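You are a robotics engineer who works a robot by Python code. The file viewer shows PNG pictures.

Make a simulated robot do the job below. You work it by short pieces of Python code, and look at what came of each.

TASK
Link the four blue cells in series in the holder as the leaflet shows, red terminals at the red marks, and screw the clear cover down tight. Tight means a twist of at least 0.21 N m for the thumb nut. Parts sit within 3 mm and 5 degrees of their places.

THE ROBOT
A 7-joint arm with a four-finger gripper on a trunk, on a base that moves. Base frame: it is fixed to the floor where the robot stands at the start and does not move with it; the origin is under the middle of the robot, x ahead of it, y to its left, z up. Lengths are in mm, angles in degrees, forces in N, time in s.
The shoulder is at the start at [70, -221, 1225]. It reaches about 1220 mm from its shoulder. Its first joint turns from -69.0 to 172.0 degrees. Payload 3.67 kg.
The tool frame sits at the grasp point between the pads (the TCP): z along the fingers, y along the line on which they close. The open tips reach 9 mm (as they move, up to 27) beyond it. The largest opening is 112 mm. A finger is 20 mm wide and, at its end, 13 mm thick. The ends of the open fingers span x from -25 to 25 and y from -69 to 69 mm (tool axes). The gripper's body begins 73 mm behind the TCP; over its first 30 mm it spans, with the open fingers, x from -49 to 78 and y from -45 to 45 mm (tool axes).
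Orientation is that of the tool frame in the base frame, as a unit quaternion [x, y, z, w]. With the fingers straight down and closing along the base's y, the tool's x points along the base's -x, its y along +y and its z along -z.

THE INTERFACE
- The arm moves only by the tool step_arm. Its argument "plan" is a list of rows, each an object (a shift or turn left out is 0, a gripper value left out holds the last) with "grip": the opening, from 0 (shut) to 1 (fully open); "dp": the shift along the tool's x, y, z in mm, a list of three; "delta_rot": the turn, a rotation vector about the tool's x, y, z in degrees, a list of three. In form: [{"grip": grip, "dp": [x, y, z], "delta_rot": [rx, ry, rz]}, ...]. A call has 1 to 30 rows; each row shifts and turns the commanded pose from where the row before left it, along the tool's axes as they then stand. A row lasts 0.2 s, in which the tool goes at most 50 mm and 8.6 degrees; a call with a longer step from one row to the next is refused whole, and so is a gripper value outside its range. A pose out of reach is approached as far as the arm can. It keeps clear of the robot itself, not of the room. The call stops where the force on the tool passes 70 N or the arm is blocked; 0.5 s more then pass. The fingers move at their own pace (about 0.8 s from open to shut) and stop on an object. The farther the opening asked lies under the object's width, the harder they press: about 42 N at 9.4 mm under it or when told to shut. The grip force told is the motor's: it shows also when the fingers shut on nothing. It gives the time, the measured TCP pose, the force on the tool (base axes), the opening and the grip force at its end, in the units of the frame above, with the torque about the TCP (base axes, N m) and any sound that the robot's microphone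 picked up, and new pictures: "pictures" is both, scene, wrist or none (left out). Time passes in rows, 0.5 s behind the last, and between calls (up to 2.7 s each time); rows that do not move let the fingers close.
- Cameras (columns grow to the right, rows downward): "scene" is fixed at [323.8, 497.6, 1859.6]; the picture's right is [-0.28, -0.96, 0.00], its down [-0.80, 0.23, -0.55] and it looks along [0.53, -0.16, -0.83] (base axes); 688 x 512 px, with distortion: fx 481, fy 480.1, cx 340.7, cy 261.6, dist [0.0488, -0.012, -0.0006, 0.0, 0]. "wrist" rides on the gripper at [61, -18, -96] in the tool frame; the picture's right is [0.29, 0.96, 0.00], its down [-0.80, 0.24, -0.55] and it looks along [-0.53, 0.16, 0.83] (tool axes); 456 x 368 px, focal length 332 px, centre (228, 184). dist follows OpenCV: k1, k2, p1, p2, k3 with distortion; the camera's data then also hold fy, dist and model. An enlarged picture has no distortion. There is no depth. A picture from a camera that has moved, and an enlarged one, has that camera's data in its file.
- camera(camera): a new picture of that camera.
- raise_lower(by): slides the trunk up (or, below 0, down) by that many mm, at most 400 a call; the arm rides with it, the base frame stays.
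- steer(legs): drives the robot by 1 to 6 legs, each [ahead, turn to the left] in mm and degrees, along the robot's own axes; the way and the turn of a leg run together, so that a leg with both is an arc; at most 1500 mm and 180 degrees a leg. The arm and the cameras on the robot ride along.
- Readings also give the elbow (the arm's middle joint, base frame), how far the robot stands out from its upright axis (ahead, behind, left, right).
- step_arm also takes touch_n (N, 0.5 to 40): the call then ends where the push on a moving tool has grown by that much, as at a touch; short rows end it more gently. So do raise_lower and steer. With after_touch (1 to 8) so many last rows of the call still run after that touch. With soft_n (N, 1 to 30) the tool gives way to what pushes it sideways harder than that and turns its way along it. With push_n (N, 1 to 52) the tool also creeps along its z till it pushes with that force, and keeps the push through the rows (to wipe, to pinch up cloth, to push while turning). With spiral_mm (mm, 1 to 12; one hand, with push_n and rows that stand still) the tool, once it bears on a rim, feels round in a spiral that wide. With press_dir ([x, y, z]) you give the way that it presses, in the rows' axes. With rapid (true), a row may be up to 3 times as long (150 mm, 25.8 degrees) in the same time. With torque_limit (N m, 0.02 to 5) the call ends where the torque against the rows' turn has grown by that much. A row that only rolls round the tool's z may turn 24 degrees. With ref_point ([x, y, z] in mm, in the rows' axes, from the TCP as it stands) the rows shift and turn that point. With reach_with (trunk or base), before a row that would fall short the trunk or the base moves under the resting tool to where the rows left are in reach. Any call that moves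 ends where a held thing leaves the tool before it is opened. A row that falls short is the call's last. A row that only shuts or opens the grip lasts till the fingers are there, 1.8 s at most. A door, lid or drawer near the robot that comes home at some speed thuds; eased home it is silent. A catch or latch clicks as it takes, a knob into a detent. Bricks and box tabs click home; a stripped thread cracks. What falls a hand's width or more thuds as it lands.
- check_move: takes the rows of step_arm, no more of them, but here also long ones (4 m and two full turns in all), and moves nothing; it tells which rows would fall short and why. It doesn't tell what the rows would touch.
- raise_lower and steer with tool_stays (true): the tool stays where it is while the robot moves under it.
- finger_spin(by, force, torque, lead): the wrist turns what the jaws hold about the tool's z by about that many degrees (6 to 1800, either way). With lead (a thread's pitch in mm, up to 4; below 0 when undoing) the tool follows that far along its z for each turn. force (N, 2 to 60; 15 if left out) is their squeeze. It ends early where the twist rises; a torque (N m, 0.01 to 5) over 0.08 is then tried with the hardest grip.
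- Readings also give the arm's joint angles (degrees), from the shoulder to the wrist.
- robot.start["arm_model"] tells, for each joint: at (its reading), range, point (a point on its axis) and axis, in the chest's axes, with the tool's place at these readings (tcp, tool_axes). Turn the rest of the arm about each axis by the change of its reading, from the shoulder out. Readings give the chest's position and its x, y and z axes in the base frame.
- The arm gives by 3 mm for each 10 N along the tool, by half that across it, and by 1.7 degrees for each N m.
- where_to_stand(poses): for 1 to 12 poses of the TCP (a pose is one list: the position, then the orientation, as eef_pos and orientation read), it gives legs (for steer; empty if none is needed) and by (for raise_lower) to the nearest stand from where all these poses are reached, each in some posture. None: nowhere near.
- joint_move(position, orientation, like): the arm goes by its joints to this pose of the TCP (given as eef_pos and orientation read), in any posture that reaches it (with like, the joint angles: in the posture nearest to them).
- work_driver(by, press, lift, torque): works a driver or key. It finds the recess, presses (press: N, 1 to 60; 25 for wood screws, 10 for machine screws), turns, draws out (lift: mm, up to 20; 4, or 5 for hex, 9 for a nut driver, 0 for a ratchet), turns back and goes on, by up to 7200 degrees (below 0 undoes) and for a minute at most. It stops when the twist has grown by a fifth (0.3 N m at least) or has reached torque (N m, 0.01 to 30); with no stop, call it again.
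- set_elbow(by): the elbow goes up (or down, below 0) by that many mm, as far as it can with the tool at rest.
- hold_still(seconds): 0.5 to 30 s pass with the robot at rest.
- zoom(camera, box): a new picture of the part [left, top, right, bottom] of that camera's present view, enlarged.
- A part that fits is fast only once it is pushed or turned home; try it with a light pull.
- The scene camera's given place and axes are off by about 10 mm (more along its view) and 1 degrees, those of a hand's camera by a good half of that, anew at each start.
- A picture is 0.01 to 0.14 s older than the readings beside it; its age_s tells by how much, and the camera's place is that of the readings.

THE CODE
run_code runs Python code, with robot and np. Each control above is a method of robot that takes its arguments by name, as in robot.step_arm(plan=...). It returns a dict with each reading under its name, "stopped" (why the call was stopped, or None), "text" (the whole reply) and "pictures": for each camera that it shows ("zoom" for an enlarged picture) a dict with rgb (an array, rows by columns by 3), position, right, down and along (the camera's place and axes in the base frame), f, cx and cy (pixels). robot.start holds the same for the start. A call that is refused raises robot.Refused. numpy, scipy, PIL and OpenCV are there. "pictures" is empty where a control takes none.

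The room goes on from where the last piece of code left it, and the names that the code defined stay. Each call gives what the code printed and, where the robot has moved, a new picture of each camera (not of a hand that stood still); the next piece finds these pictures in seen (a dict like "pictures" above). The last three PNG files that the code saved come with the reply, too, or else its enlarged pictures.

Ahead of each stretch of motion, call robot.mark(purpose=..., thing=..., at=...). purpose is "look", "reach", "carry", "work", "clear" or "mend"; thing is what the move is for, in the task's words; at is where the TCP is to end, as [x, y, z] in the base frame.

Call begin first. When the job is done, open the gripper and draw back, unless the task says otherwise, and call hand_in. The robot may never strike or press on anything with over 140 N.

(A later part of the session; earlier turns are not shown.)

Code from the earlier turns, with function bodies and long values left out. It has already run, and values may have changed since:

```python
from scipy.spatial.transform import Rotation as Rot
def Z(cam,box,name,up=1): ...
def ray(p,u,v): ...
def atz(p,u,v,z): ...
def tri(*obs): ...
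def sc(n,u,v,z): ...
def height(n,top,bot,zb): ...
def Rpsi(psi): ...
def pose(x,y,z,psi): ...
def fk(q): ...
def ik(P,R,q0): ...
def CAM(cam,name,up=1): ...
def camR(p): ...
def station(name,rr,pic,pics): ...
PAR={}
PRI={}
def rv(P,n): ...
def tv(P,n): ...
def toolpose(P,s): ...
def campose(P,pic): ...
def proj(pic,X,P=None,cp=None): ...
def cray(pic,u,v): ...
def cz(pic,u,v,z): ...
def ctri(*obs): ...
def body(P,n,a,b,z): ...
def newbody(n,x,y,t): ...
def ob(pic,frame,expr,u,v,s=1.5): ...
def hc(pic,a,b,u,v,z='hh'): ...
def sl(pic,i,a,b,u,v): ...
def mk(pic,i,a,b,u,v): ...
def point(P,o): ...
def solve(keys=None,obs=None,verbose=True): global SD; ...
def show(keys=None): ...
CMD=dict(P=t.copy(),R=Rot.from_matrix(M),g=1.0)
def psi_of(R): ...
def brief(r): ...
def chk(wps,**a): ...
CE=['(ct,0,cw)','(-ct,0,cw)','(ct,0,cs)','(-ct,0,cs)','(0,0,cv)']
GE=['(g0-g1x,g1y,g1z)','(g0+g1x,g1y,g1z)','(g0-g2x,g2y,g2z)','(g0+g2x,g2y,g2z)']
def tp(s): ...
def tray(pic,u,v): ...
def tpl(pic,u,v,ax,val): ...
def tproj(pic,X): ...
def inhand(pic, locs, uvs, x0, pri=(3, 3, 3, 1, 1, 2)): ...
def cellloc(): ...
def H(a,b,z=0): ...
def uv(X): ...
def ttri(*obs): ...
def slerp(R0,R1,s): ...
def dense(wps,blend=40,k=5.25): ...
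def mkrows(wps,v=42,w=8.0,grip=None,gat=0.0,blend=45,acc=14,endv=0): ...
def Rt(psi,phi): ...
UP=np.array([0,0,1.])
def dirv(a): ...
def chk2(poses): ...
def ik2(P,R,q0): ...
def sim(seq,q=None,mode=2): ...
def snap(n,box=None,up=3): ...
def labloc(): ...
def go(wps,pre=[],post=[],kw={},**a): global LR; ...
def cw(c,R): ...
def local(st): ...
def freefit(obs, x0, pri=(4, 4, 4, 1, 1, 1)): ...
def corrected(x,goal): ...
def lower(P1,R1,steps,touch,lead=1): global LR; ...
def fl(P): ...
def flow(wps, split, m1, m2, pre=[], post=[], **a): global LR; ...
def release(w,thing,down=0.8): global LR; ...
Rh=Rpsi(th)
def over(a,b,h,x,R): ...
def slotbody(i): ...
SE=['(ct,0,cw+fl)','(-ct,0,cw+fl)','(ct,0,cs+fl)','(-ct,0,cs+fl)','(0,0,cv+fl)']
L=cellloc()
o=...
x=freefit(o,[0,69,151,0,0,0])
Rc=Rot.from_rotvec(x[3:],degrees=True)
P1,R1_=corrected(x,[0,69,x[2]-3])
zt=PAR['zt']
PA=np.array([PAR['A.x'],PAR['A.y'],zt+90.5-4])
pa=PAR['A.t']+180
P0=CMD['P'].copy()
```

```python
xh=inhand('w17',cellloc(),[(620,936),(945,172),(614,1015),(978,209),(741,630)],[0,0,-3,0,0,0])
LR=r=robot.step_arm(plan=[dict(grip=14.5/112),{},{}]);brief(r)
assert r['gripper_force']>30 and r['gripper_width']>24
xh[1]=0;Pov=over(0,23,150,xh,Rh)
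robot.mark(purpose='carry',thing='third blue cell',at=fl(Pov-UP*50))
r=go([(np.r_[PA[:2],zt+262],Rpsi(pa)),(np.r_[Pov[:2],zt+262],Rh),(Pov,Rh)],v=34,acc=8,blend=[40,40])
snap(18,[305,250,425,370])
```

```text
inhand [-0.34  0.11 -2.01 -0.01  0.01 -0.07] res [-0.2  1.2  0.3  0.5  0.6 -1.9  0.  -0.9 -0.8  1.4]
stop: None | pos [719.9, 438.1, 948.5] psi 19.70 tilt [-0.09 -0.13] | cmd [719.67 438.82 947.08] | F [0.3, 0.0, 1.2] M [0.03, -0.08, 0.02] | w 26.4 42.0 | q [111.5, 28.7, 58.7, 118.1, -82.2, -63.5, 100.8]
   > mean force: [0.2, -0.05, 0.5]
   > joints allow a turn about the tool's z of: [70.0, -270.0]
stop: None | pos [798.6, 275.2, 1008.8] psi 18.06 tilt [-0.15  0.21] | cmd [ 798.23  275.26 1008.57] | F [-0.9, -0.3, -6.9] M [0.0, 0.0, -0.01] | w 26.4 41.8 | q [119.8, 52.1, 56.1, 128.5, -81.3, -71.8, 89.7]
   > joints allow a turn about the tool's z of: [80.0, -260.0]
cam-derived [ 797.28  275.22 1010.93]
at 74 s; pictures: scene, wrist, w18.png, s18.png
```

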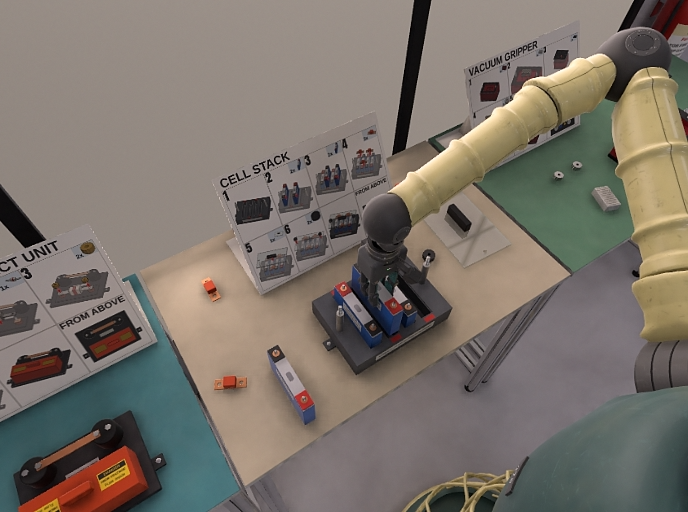

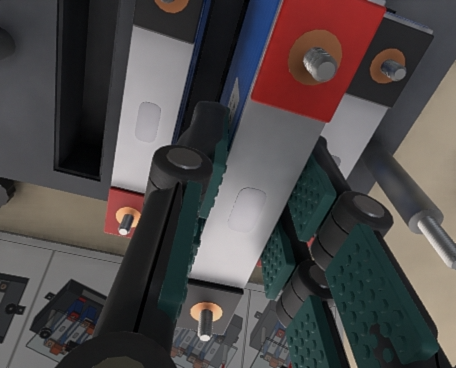

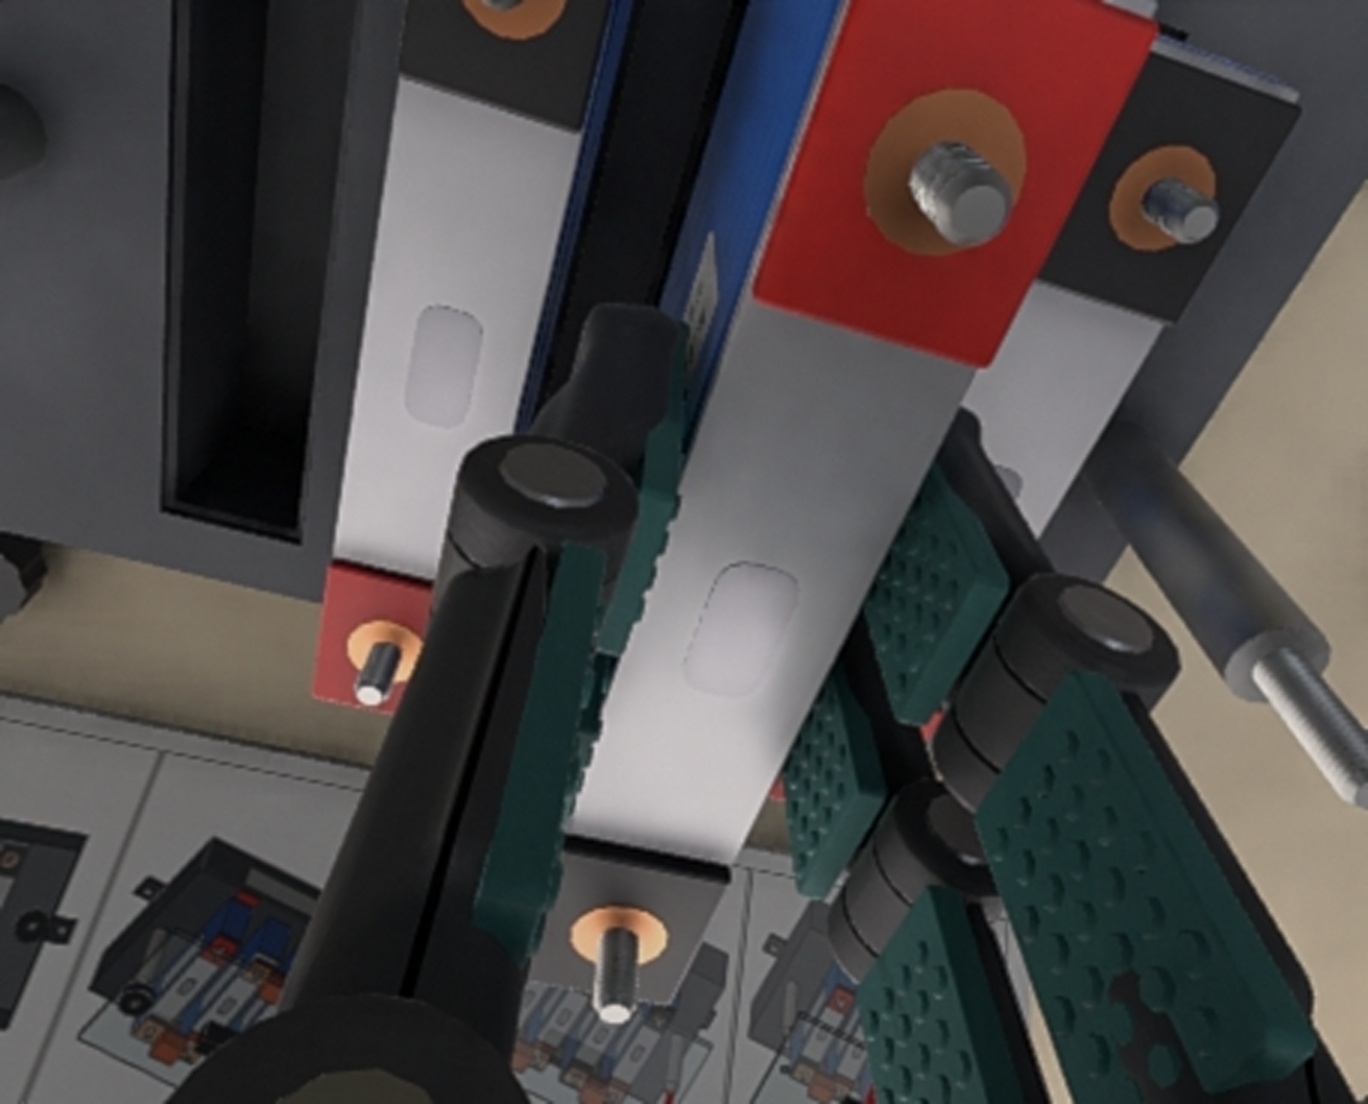

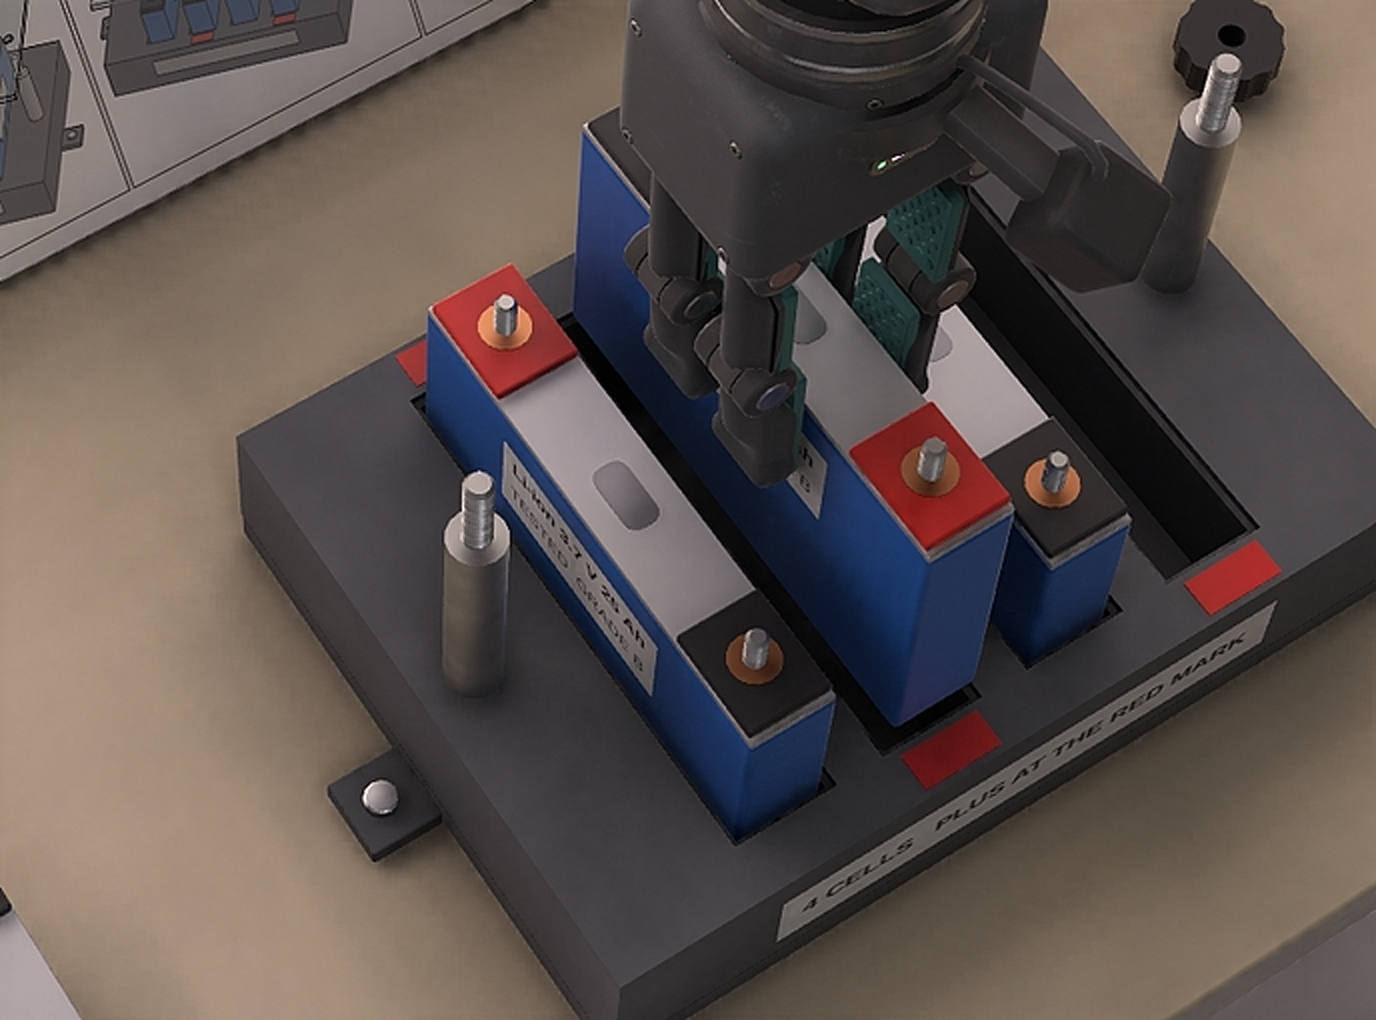

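```python
slotbody(1)
for e,q in zip(SE,[(504,326),(755,658),(505,303),(756,637),(626,496)]): ob('s18','S1',e,*q)
ob('w18','S1',SE[1],1162,198);ob('w18','S1',SE[3],1201,219)
ob('w18','S3',SE[0],385,651);ob('w18','S3',SE[2],371,696);ob('w18','S3',SE[4],444,366)
sl('w18',4,1,-1,159,512);sl('w18',4,1,1,302,544);ob('w18','H','(0,pb,psh)',1278,664,s=2)
for e,q in zip(GE,[(635,27),(736,149),(626,134),(722,257)]): ob('s18','T',e,*q)
solve();tp('t18');show(['zt','fl','S3.t','S1.t','H.t']);print(uv([PAR['S3.x'],PAR['S3.y']]),uv([PAR['S1.x'],PAR['S1.y']]))
L=cellloc()
o=[('w18',l,q,2) for l,q in zip(L,[(619,935),(945,171),(614,1014),(978,208),(741,629)])]+[('s18',L[1],(930,470),1.5),('s18',L[3],(935,446),1.5),('s18',(-73.5,12.8,-90),(896,728),2),('s18',(-73.5,-12.8,-90),(974,682),2),('s18',(73.5,12.8,-90),(572,307),2),('s18',(73.5,12.8,0),(583,127),2)]
x=freefit(o,[0,23,151,0,0,0]);Rc=Rot.from_rotvec(x[3:],degrees=True)
print('bottom ends',x[:3]+Rc.apply([[-74,0,-90.5],[74,0,-90.5]]))
if np.abs(x[:2]-[0,23]).max()<2 and np.abs(x[3:]).max()<0.8:
    P1,R1_=corrected(x,[0,23,147.5])
    r=lower(P1,R1_,[4,4,5,5,5,5,5,5,4,3,2,2,2,2],9)
    snap(19,[305,250,425,370],up=2)
```

```text
rms 0.59
  out s9 U (cs-45.3,0,74+ct) [1.5 6.7]
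t18 [ 797.73  275.12 1010.19] psi 17.99 tilt [-0.08  0.3 ] cmd [ 798.23  275.26 1008.57] 17.85
zt=860.56±0.66; fl=10.22±0.41; S3.t=17.55±0.16; S1.t=17.96±0.20; H.t=17.85±0.05
[  0.14 -22.88] [ 0.55 68.84]
pose a,b,h,ra,rb,rz [ -0.59  23.01 151.51  -0.25   0.34   0.14] sd [0.11 0.1  0.22 0.21 0.14 0.1 ] 
 res [-0.1  0.8  0.2  0.4  0.2 -1.4  0.4 -0.5 -1.   0.9  0.3  0.7  0.3  0.5 -1.1 -0.3  0.3 -2.   0.1  2.  -0.4 -1.2]
bottom ends [[-75.13  22.43  61.45]
 [ 72.86  22.79  60.56]]
stop: stopped in row 15: the force on the tool changed by as much as was asked; the commanded pose now lies on the row's line, as far along as the tool got | pos [798.2, 274.8, 959.2] psi 17.61 tilt [-0.08 -0.24] | cmd [798.81 275.46 959.2 ] | F [1.0, -0.5, -4.6] M [-0.04, -0.19, 0.02] | w 26.4 41.6 | q [115.4, 51.4, 54.2, 128.3, -87.2, -68.3, 92.0]
   > joints allow a turn about the tool's z of: [80.0, -260.0]
   > stopped in row 15: the force on the tool changed by as much as was asked; the commanded pose now lies on the row's line, as far along as the tool got
cam-derived [798.77 275.51 960.29]
at 78 s; pictures: scene, wrist, w19.png, s19.png
```

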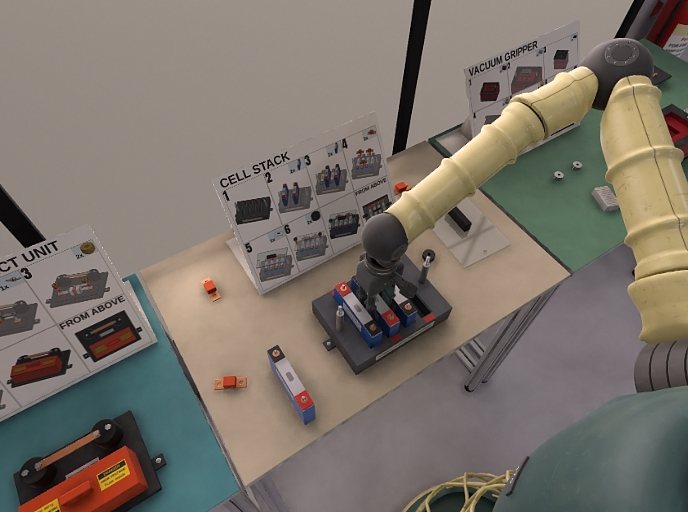

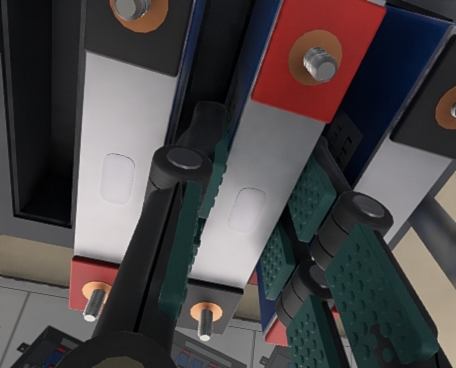

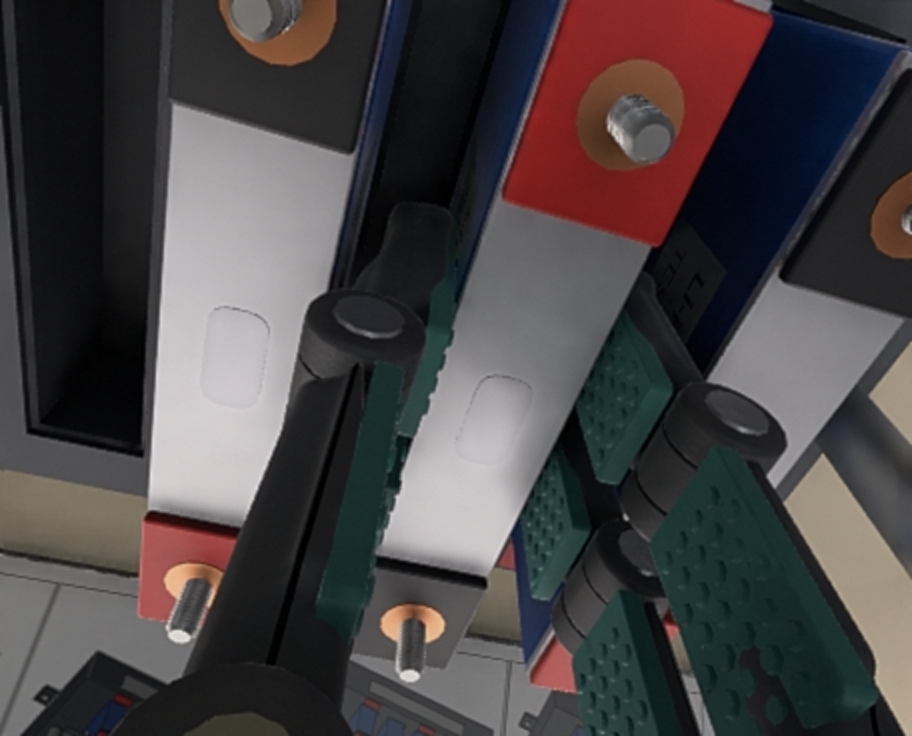

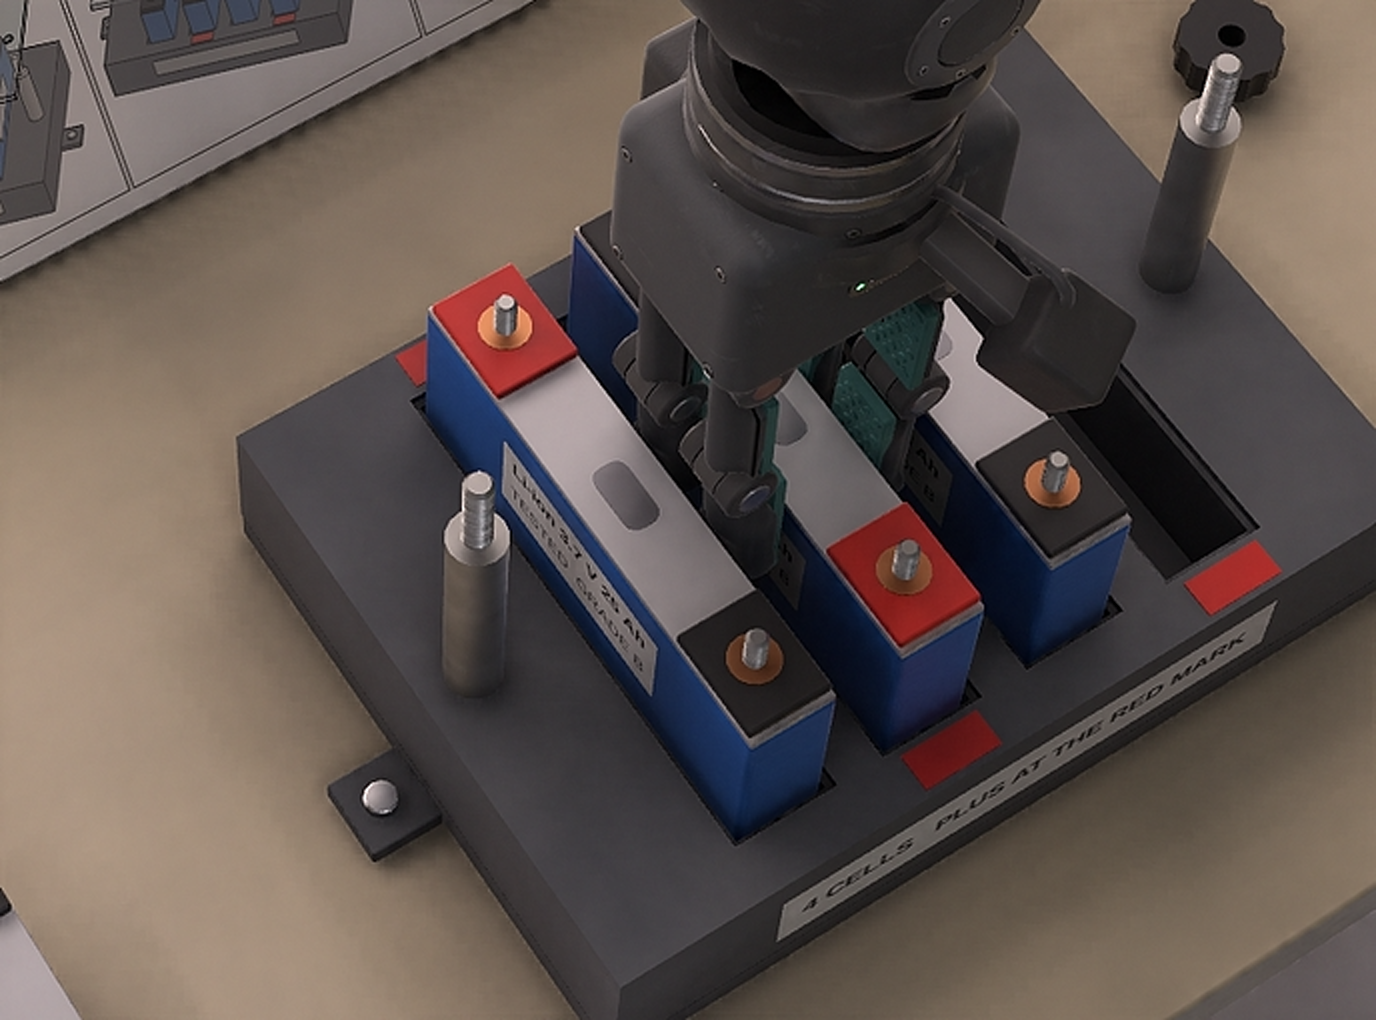

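```python
release(32,'third blue cell',0)
zt=PAR['zt'];PB=np.array([PAR['B.x'],PAR['B.y'],zt+90.5-5]);pb=PAR['B.t']+180
robot.mark(purpose='reach',thing='fourth blue cell',at=fl(PB))
P0=CMD['P'].copy()
r=go([(np.r_[P0[:2],zt+203],Rh),(np.r_[PB[:2],zt+203],Rpsi(pb)),(PB,Rpsi(pb))],v=40,acc=11,blend=[45,60],grip=43,gat=0.3)
snap(20)
print([(proj('w20',body(PAR,'B',*eval(e,{},PAR)))).round() for e in CE])
```

```text
stop: None | pos [799.2, 275.2, 959.8] psi 17.61 tilt [-0.08 -0.24] | cmd [798.81 275.46 959.2 ] | F [-0.9, -1.0, 0.3] M [-0.06, -0.01, 0.02] | w 32.0 0.0 | q [115.4, 51.3, 54.1, 128.3, -87.2, -68.2, 92.0]
   > mean force: [0.16, -0.38, -0.28]
   > joints allow a turn about the tool's z of: [80.0, -260.0]
stop: None | pos [677.1, 490.6, 946.9] psi 17.61 tilt [0.23 0.04] | cmd [676.93 489.5  946.06] | F [0.0, 0.0, -0.5] M [-0.02, -0.01, -0.01] | w 43.3 0.1 | q [110.4, 21.0, 60.4, 114.4, -80.4, -62.9, 106.5]
   > joints allow a turn about the tool's z of: [110.0, -280.0]
cam-derived [677.27 490.3  946.15]
[array([945., 165.]), array([614., 948.]), array([978., 200.]), array([ 609., 1025.]), array([735., 637.])]
at 82 s; pictures: scene, wrist, w20.png
```

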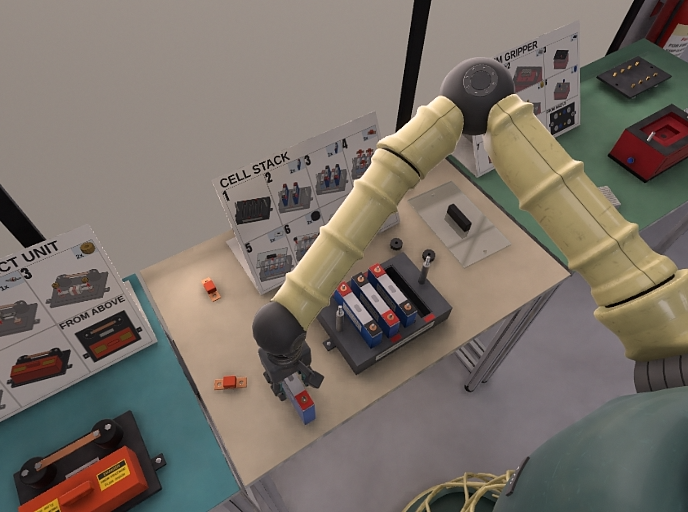

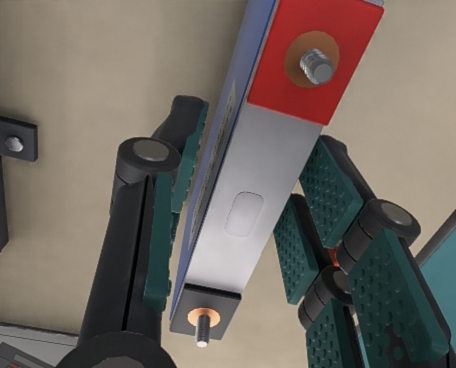

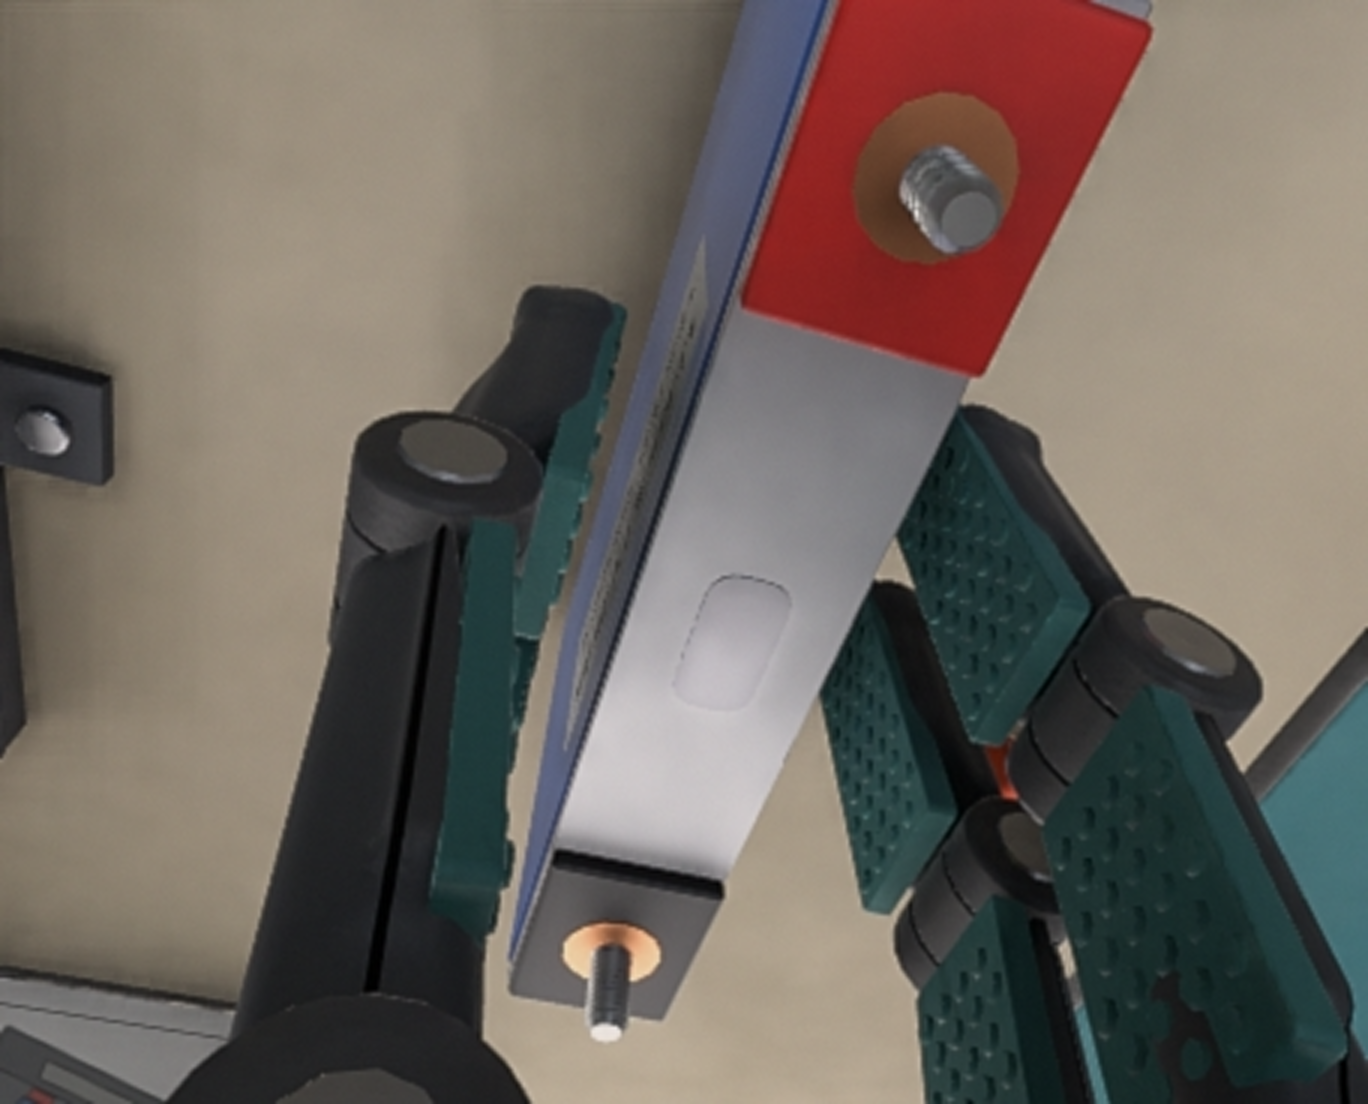

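```python
xh=inhand('w20',cellloc(),[(612,953),(936,178),(605,1033),(968,216),(732,642)],[0,0,-4,0,0,0])
dy=float(xh[1]);LR=r=robot.step_arm(plan=[dict(dp=[0,dy,0]),dict(grip=14.5/112),{},{}]);CMD['P']=CMD['P']+CMD['R'].apply([0,dy,0]);brief(r)
assert r['gripper_force']>30 and r['gripper_width']>24
xh[1]=0;Pov=over(0,-69,150,xh,Rh)
robot.mark(purpose='carry',thing='fourth blue cell',at=fl(Pov-UP*50))
r=go([(np.r_[CMD['P'][:2],zt+262],Rpsi(pb)),(np.r_[Pov[:2],zt+262],Rh),(Pov,Rh)],v=36,acc=8,blend=[70,45])
snap(21,[335,225,455,345])
```

```text
inhand [-0.79 -0.92 -4.23 -0.16 -0.32 -0.15] res [-0.3  0.6  0.1  0.6  0.6 -1.6  0.2 -1.  -0.6  1.6]
stop: None | pos [676.1, 489.2, 946.9] psi 17.61 tilt [0.11 0.02] | cmd [677.21 488.62 946.06] | F [0.0, -0.5, 0.0] M [0.08, -0.02, 0.02] | w 26.9 41.8 | q [110.4, 21.1, 60.3, 114.5, -80.4, -62.8, 106.5]
   > mean force: [0.02, -0.33, 0.27]
   > joints allow a turn about the tool's z of: [110.0, -280.0]
stop: None | pos [825.3, 188.1, 1006.1] psi 17.49 tilt [-0.23 -0.03] | cmd [ 826.02  187.56 1006.33] | F [0.4, 0.6, -7.2] M [0.01, 0.0, 0.02] | w 26.9 42.3 | q [121.6, 65.2, 54.2, 132.3, -84.9, -76.6, 82.9]
   > joints allow a turn about the tool's z of: [90.0, -250.0]
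cam-derived [ 825.79  187.85 1006.08]
at 88 s; pictures: scene, wrist, w21.png, s21.png
```

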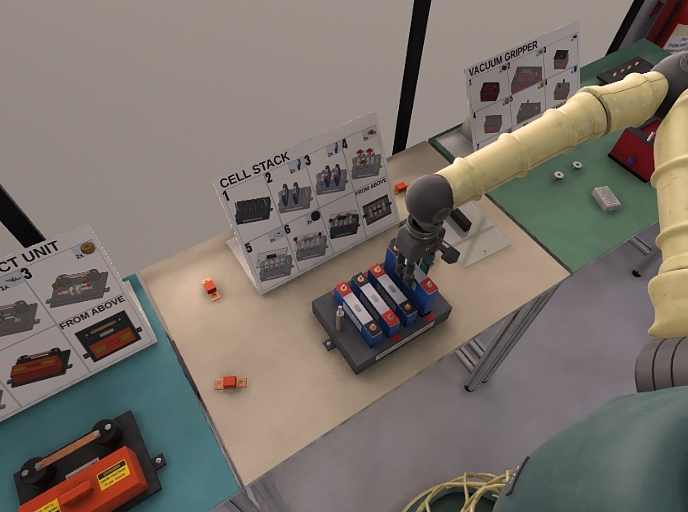

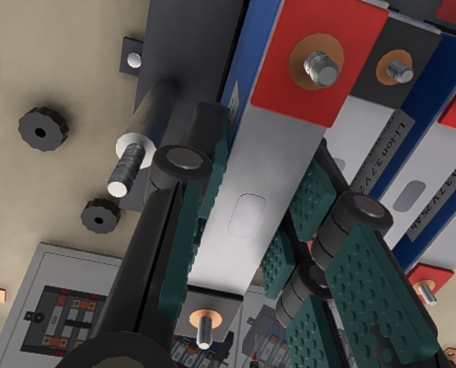

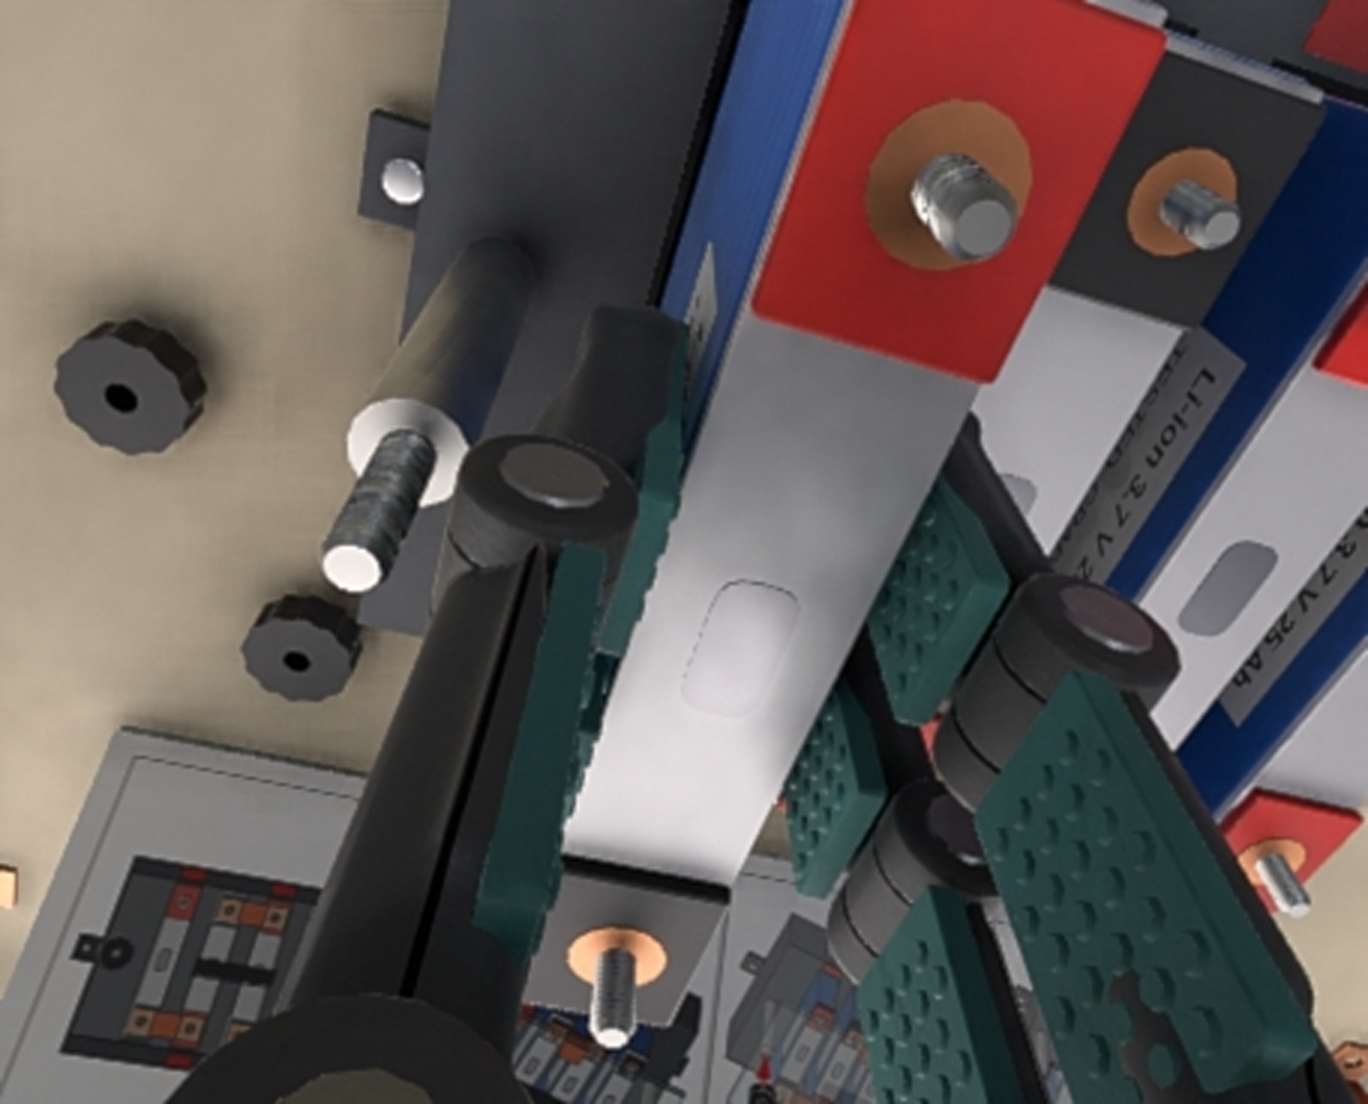

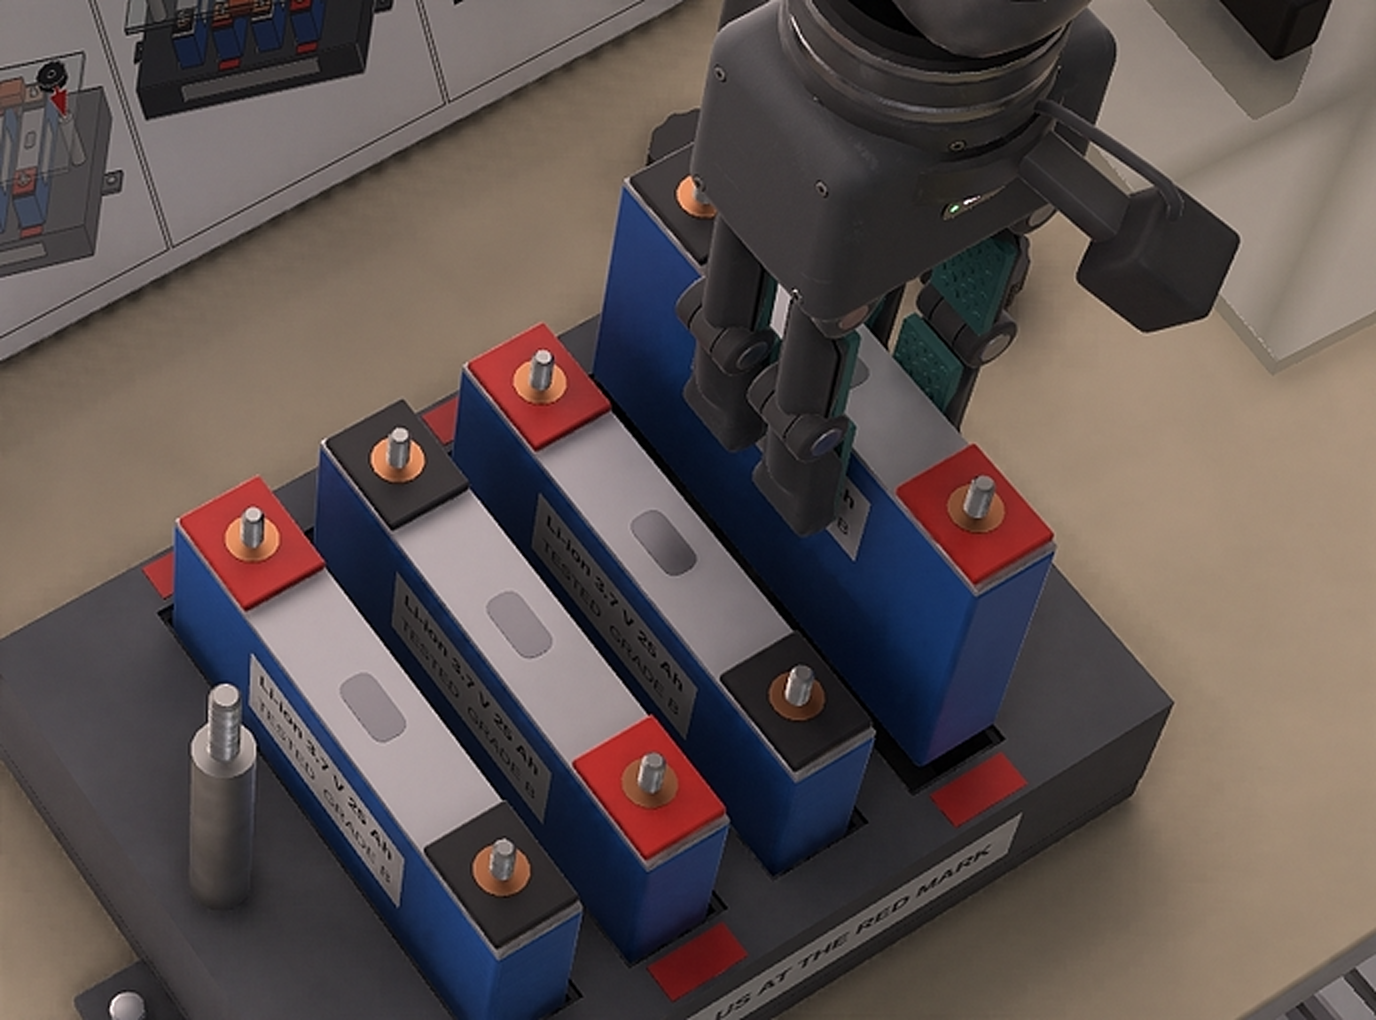

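```python
slotbody(2)
for n,qs in [('S1',[(252,538),(501,869),(253,515),(504,847),(373,707)]),('S2',[(397,459),(649,782),(401,435),(654,761),(519,624)]),('S3',[(539,381),(796,695),(544,358),(802,674),(663,542)])]:
    for e,q in zip(SE,qs): ob('s21',n,e,*q)
ob('w21','S3',SE[1],1182,202);ob('w21','S3',SE[3],1222,225);ob('w21','S2',SE[4],1228,588);ob('w21','S1',SE[0],1271,861)
ob('w21','H','(0,-pb,ptip)',353,568);ob('w21','H','(0,-pb,psh)',408,452,s=2);ob('w21','N1','(0,0,nh)',121,397);ob('w21','N2','(0,0,nh)',296,660)
for e,q in zip(GE,[(721,73),(822,188),(698,184),(795,294)]): ob('s21','T',e,*q)
solve();tp('t21');show(['zt','fl','S3.t','S2.t','S1.t','H.t','N1.x','N1.y','N2.x','N2.y','nh','psh','ptip']);print([uv([PAR[f'S{i}.x'],PAR[f'S{i}.y']]) for i in (1,2,3)])
L=cellloc()
o=[('w21',l,q,2) for l,q in zip(L,[(617,958),(949,185),(611,1038),(983,225),(740,648)])]+[('s21',L[1],(975,508),1.5),('s21',L[3],(984,484),1.5),('s21',(-73.5,12.8,-90),(921,767),2),('s21',(-73.5,-12.8,-90),(996,722),2),('s21',(73.5,12.8,-90),(591,367),2),('s21',(73.5,12.8,0),(624,181),2)]
x=freefit(o,[0,-69,151,0,0,0]);Rc=Rot.from_rotvec(x[3:],degrees=True)
print('bottom ends',x[:3]+Rc.apply([[-74,0,-90.5],[74,0,-90.5]]))
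if np.abs(x[:2]-[0,-69]).max()<2 and np.abs(x[3:]).max()<0.8:
    P1,R1_=corrected(x,[0,-69,147.5])
    r=lower(P1,R1_,[4,4,5,5,5,5,5,5,4,3,2,2,2,2],9)
    snap(22,[335,225,455,345],up=2)
```

```text
rms 0.59
  out s9 U (cs-45.3,0,74+ct) [1.4 6.7]
t21 [ 825.96  187.35 1006.18] psi 17.61 tilt [-0.18  0.05] cmd [ 826.02  187.56 1006.33] 17.85
zt=860.57±0.66; fl=10.00±0.32; S3.t=17.58±0.12; S2.t=17.53±0.22; S1.t=17.84±0.14; H.t=17.85±0.05; N1.x=933.10±0.54; N1.y=84.08±0.39; N2.x=987.90±0.60; N2.y=152.41±0.39; nh=15.48±0.69; psh=124.87±0.44; ptip=151.75±0.44
[array([ 0.67, 68.63]), array([ 0.44, 23.37]), array([  0.4 , -22.76])]
pose a,b,h,ra,rb,rz [  0.   -69.31 150.45  -0.12  -0.1   -0.16] sd [0.11 0.1  0.2  0.22 0.13 0.1 ] 
 res [-0.   0.2 -0.   0.4  0.7 -1.2  0.4 -0.8 -0.8  1.1  0.6  0.3 -0.  -0.4 -0.9 -0.4 -0.2 -0.9  0.6  1.  -0.3 -1.1]
bottom ends [[-73.84 -69.29  59.82]
 [ 74.16 -69.69  60.07]]
stop: stopped in row 15: the force on the tool changed by as much as was asked; the commanded pose now lies on the row's line, as far along as the tool got | pos [825.4, 187.1, 955.8] psi 17.61 tilt [-0.11 -0.02] | cmd [825.91 187.86 955.8 ] | F [0.5, -0.8, -4.0] M [-0.07, -0.17, 0.1] | w 26.2 41.7 | q [117.2, 64.3, 52.1, 132.0, -90.2, -72.7, 84.4]
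   > joints allow a turn about the tool's z of: [80.0, -250.0]
   > stopped in row 15: the force on the tool changed by as much as was asked; the commanded pose now lies on the row's line, as far along as the tool got
cam-derived [826.5  187.29 955.29]
at 91 s; pictures: scene, wrist, w22.png, s22.png
```

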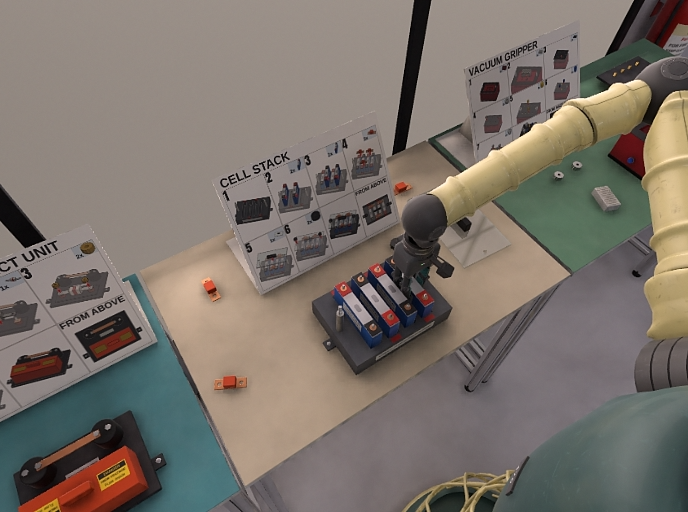

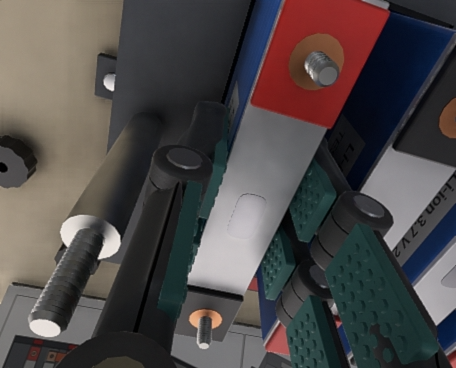

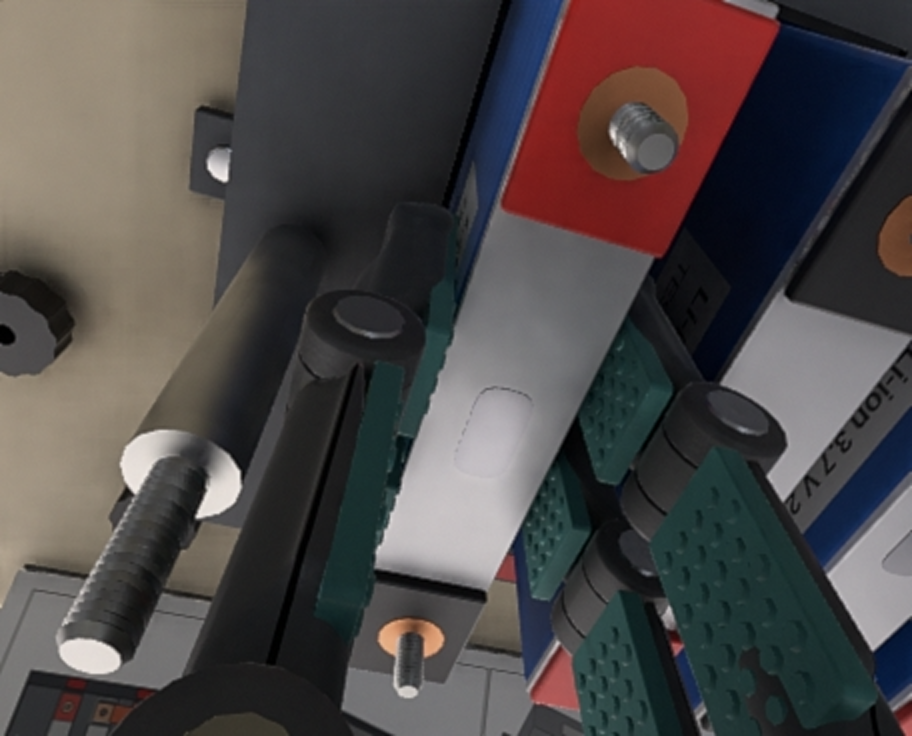

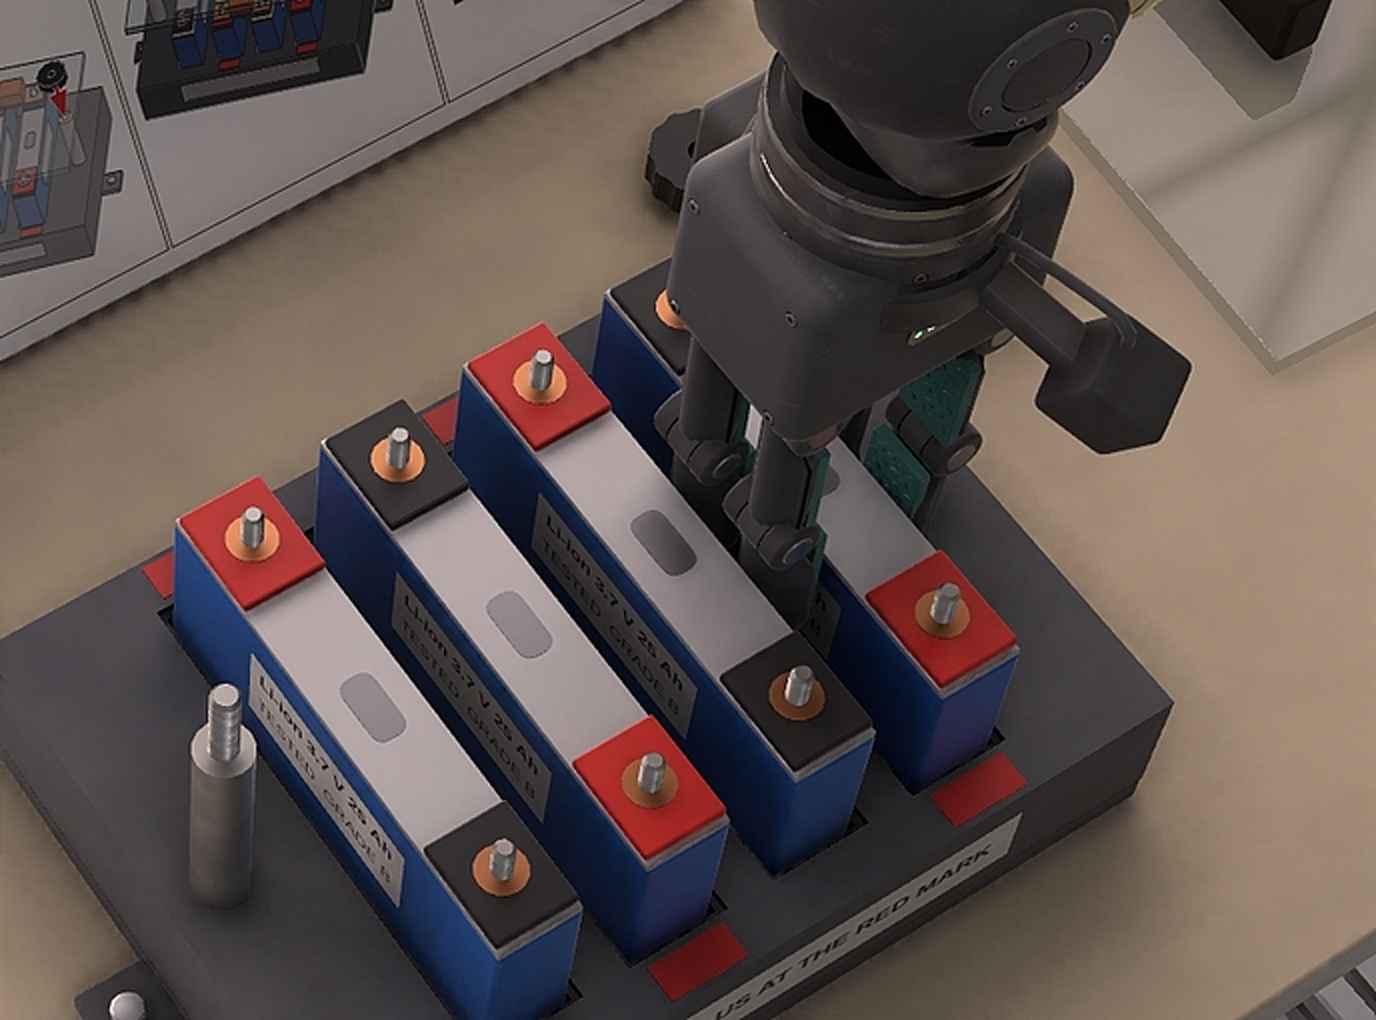

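```python
zt=PAR['zt']
def inbody(n,X):
    t=np.radians(PAR[n+'.t']);d=X[:2]-[PAR[n+'.x'],PAR[n+'.y']];return np.array([np.cos(t)*d[0]+np.sin(t)*d[1],-np.sin(t)*d[0]+np.cos(t)*d[1],X[2]-PAR['zt']])
print('block',[inbody('L2',ctri(('w3',*a),('w2_c',*b))[0]) for a,b in [((128,184),(411,941)),((22,154),(341,1013)),((20,66),(264,966))]],'hole',np.linalg.norm(cz('w13',452,22,zt+2)-cz('w13',494,22,zt+2)))
release(32,'fourth blue cell',0)
PL=np.array([PAR['L3.x'],PAR['L3.y'],zt+31]);pl=PAR['L3.t']
robot.mark(purpose='reach',thing='first link',at=fl(PL))
P0=CMD['P'].copy()
r=go([(np.r_[P0[:2],zt+205],Rh),(H(170,-280,180),Rpsi(75)),(PL+UP*100,Rpsi(pl)),(PL+UP*45,Rpsi(pl))],v=42,acc=12,blend=[22,60,35],grip=38,gat=0.3)
snap(23,[365,130,455,215])
```

```text
block [array([-10.5 ,  11.59,  15.32]), array([13.73, 11.61, 16.13]), array([14.17, -8.25, 14.57])] hole 9.727945862720757
stop: None | pos [825.1, 186.6, 955.5] psi 17.61 tilt [-0.23 -0.04] | cmd [825.91 187.86 955.8 ] | F [-0.2, -1.7, -0.7] M [0.02, -0.03, 0.01] | w 32.0 0.1 | q [117.2, 64.3, 52.0, 132.1, -90.2, -72.6, 84.3]
   > mean force: [1.03, -2.14, -0.63]
   > joints allow a turn about the tool's z of: [80.0, -250.0]
stop: None | pos [1172.0, 75.0, 936.4] psi 103.65 tilt [-0.07 -0.09] | cmd [1171.97   75.98  936.57] | F [-0.2, 0.7, -0.1] M [0.0, -0.03, -0.01] | w 38.6 0.1 | q [111.6, 67.2, 53.0, 88.8, -81.0, -73.4, -48.0]
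   > joints allow a turn about the tool's z of: [220.0, -120.0]
cam-derived [1171.21   75.38  935.82]
at 96 s; pictures: scene, wrist, w23.png, s23.png
```

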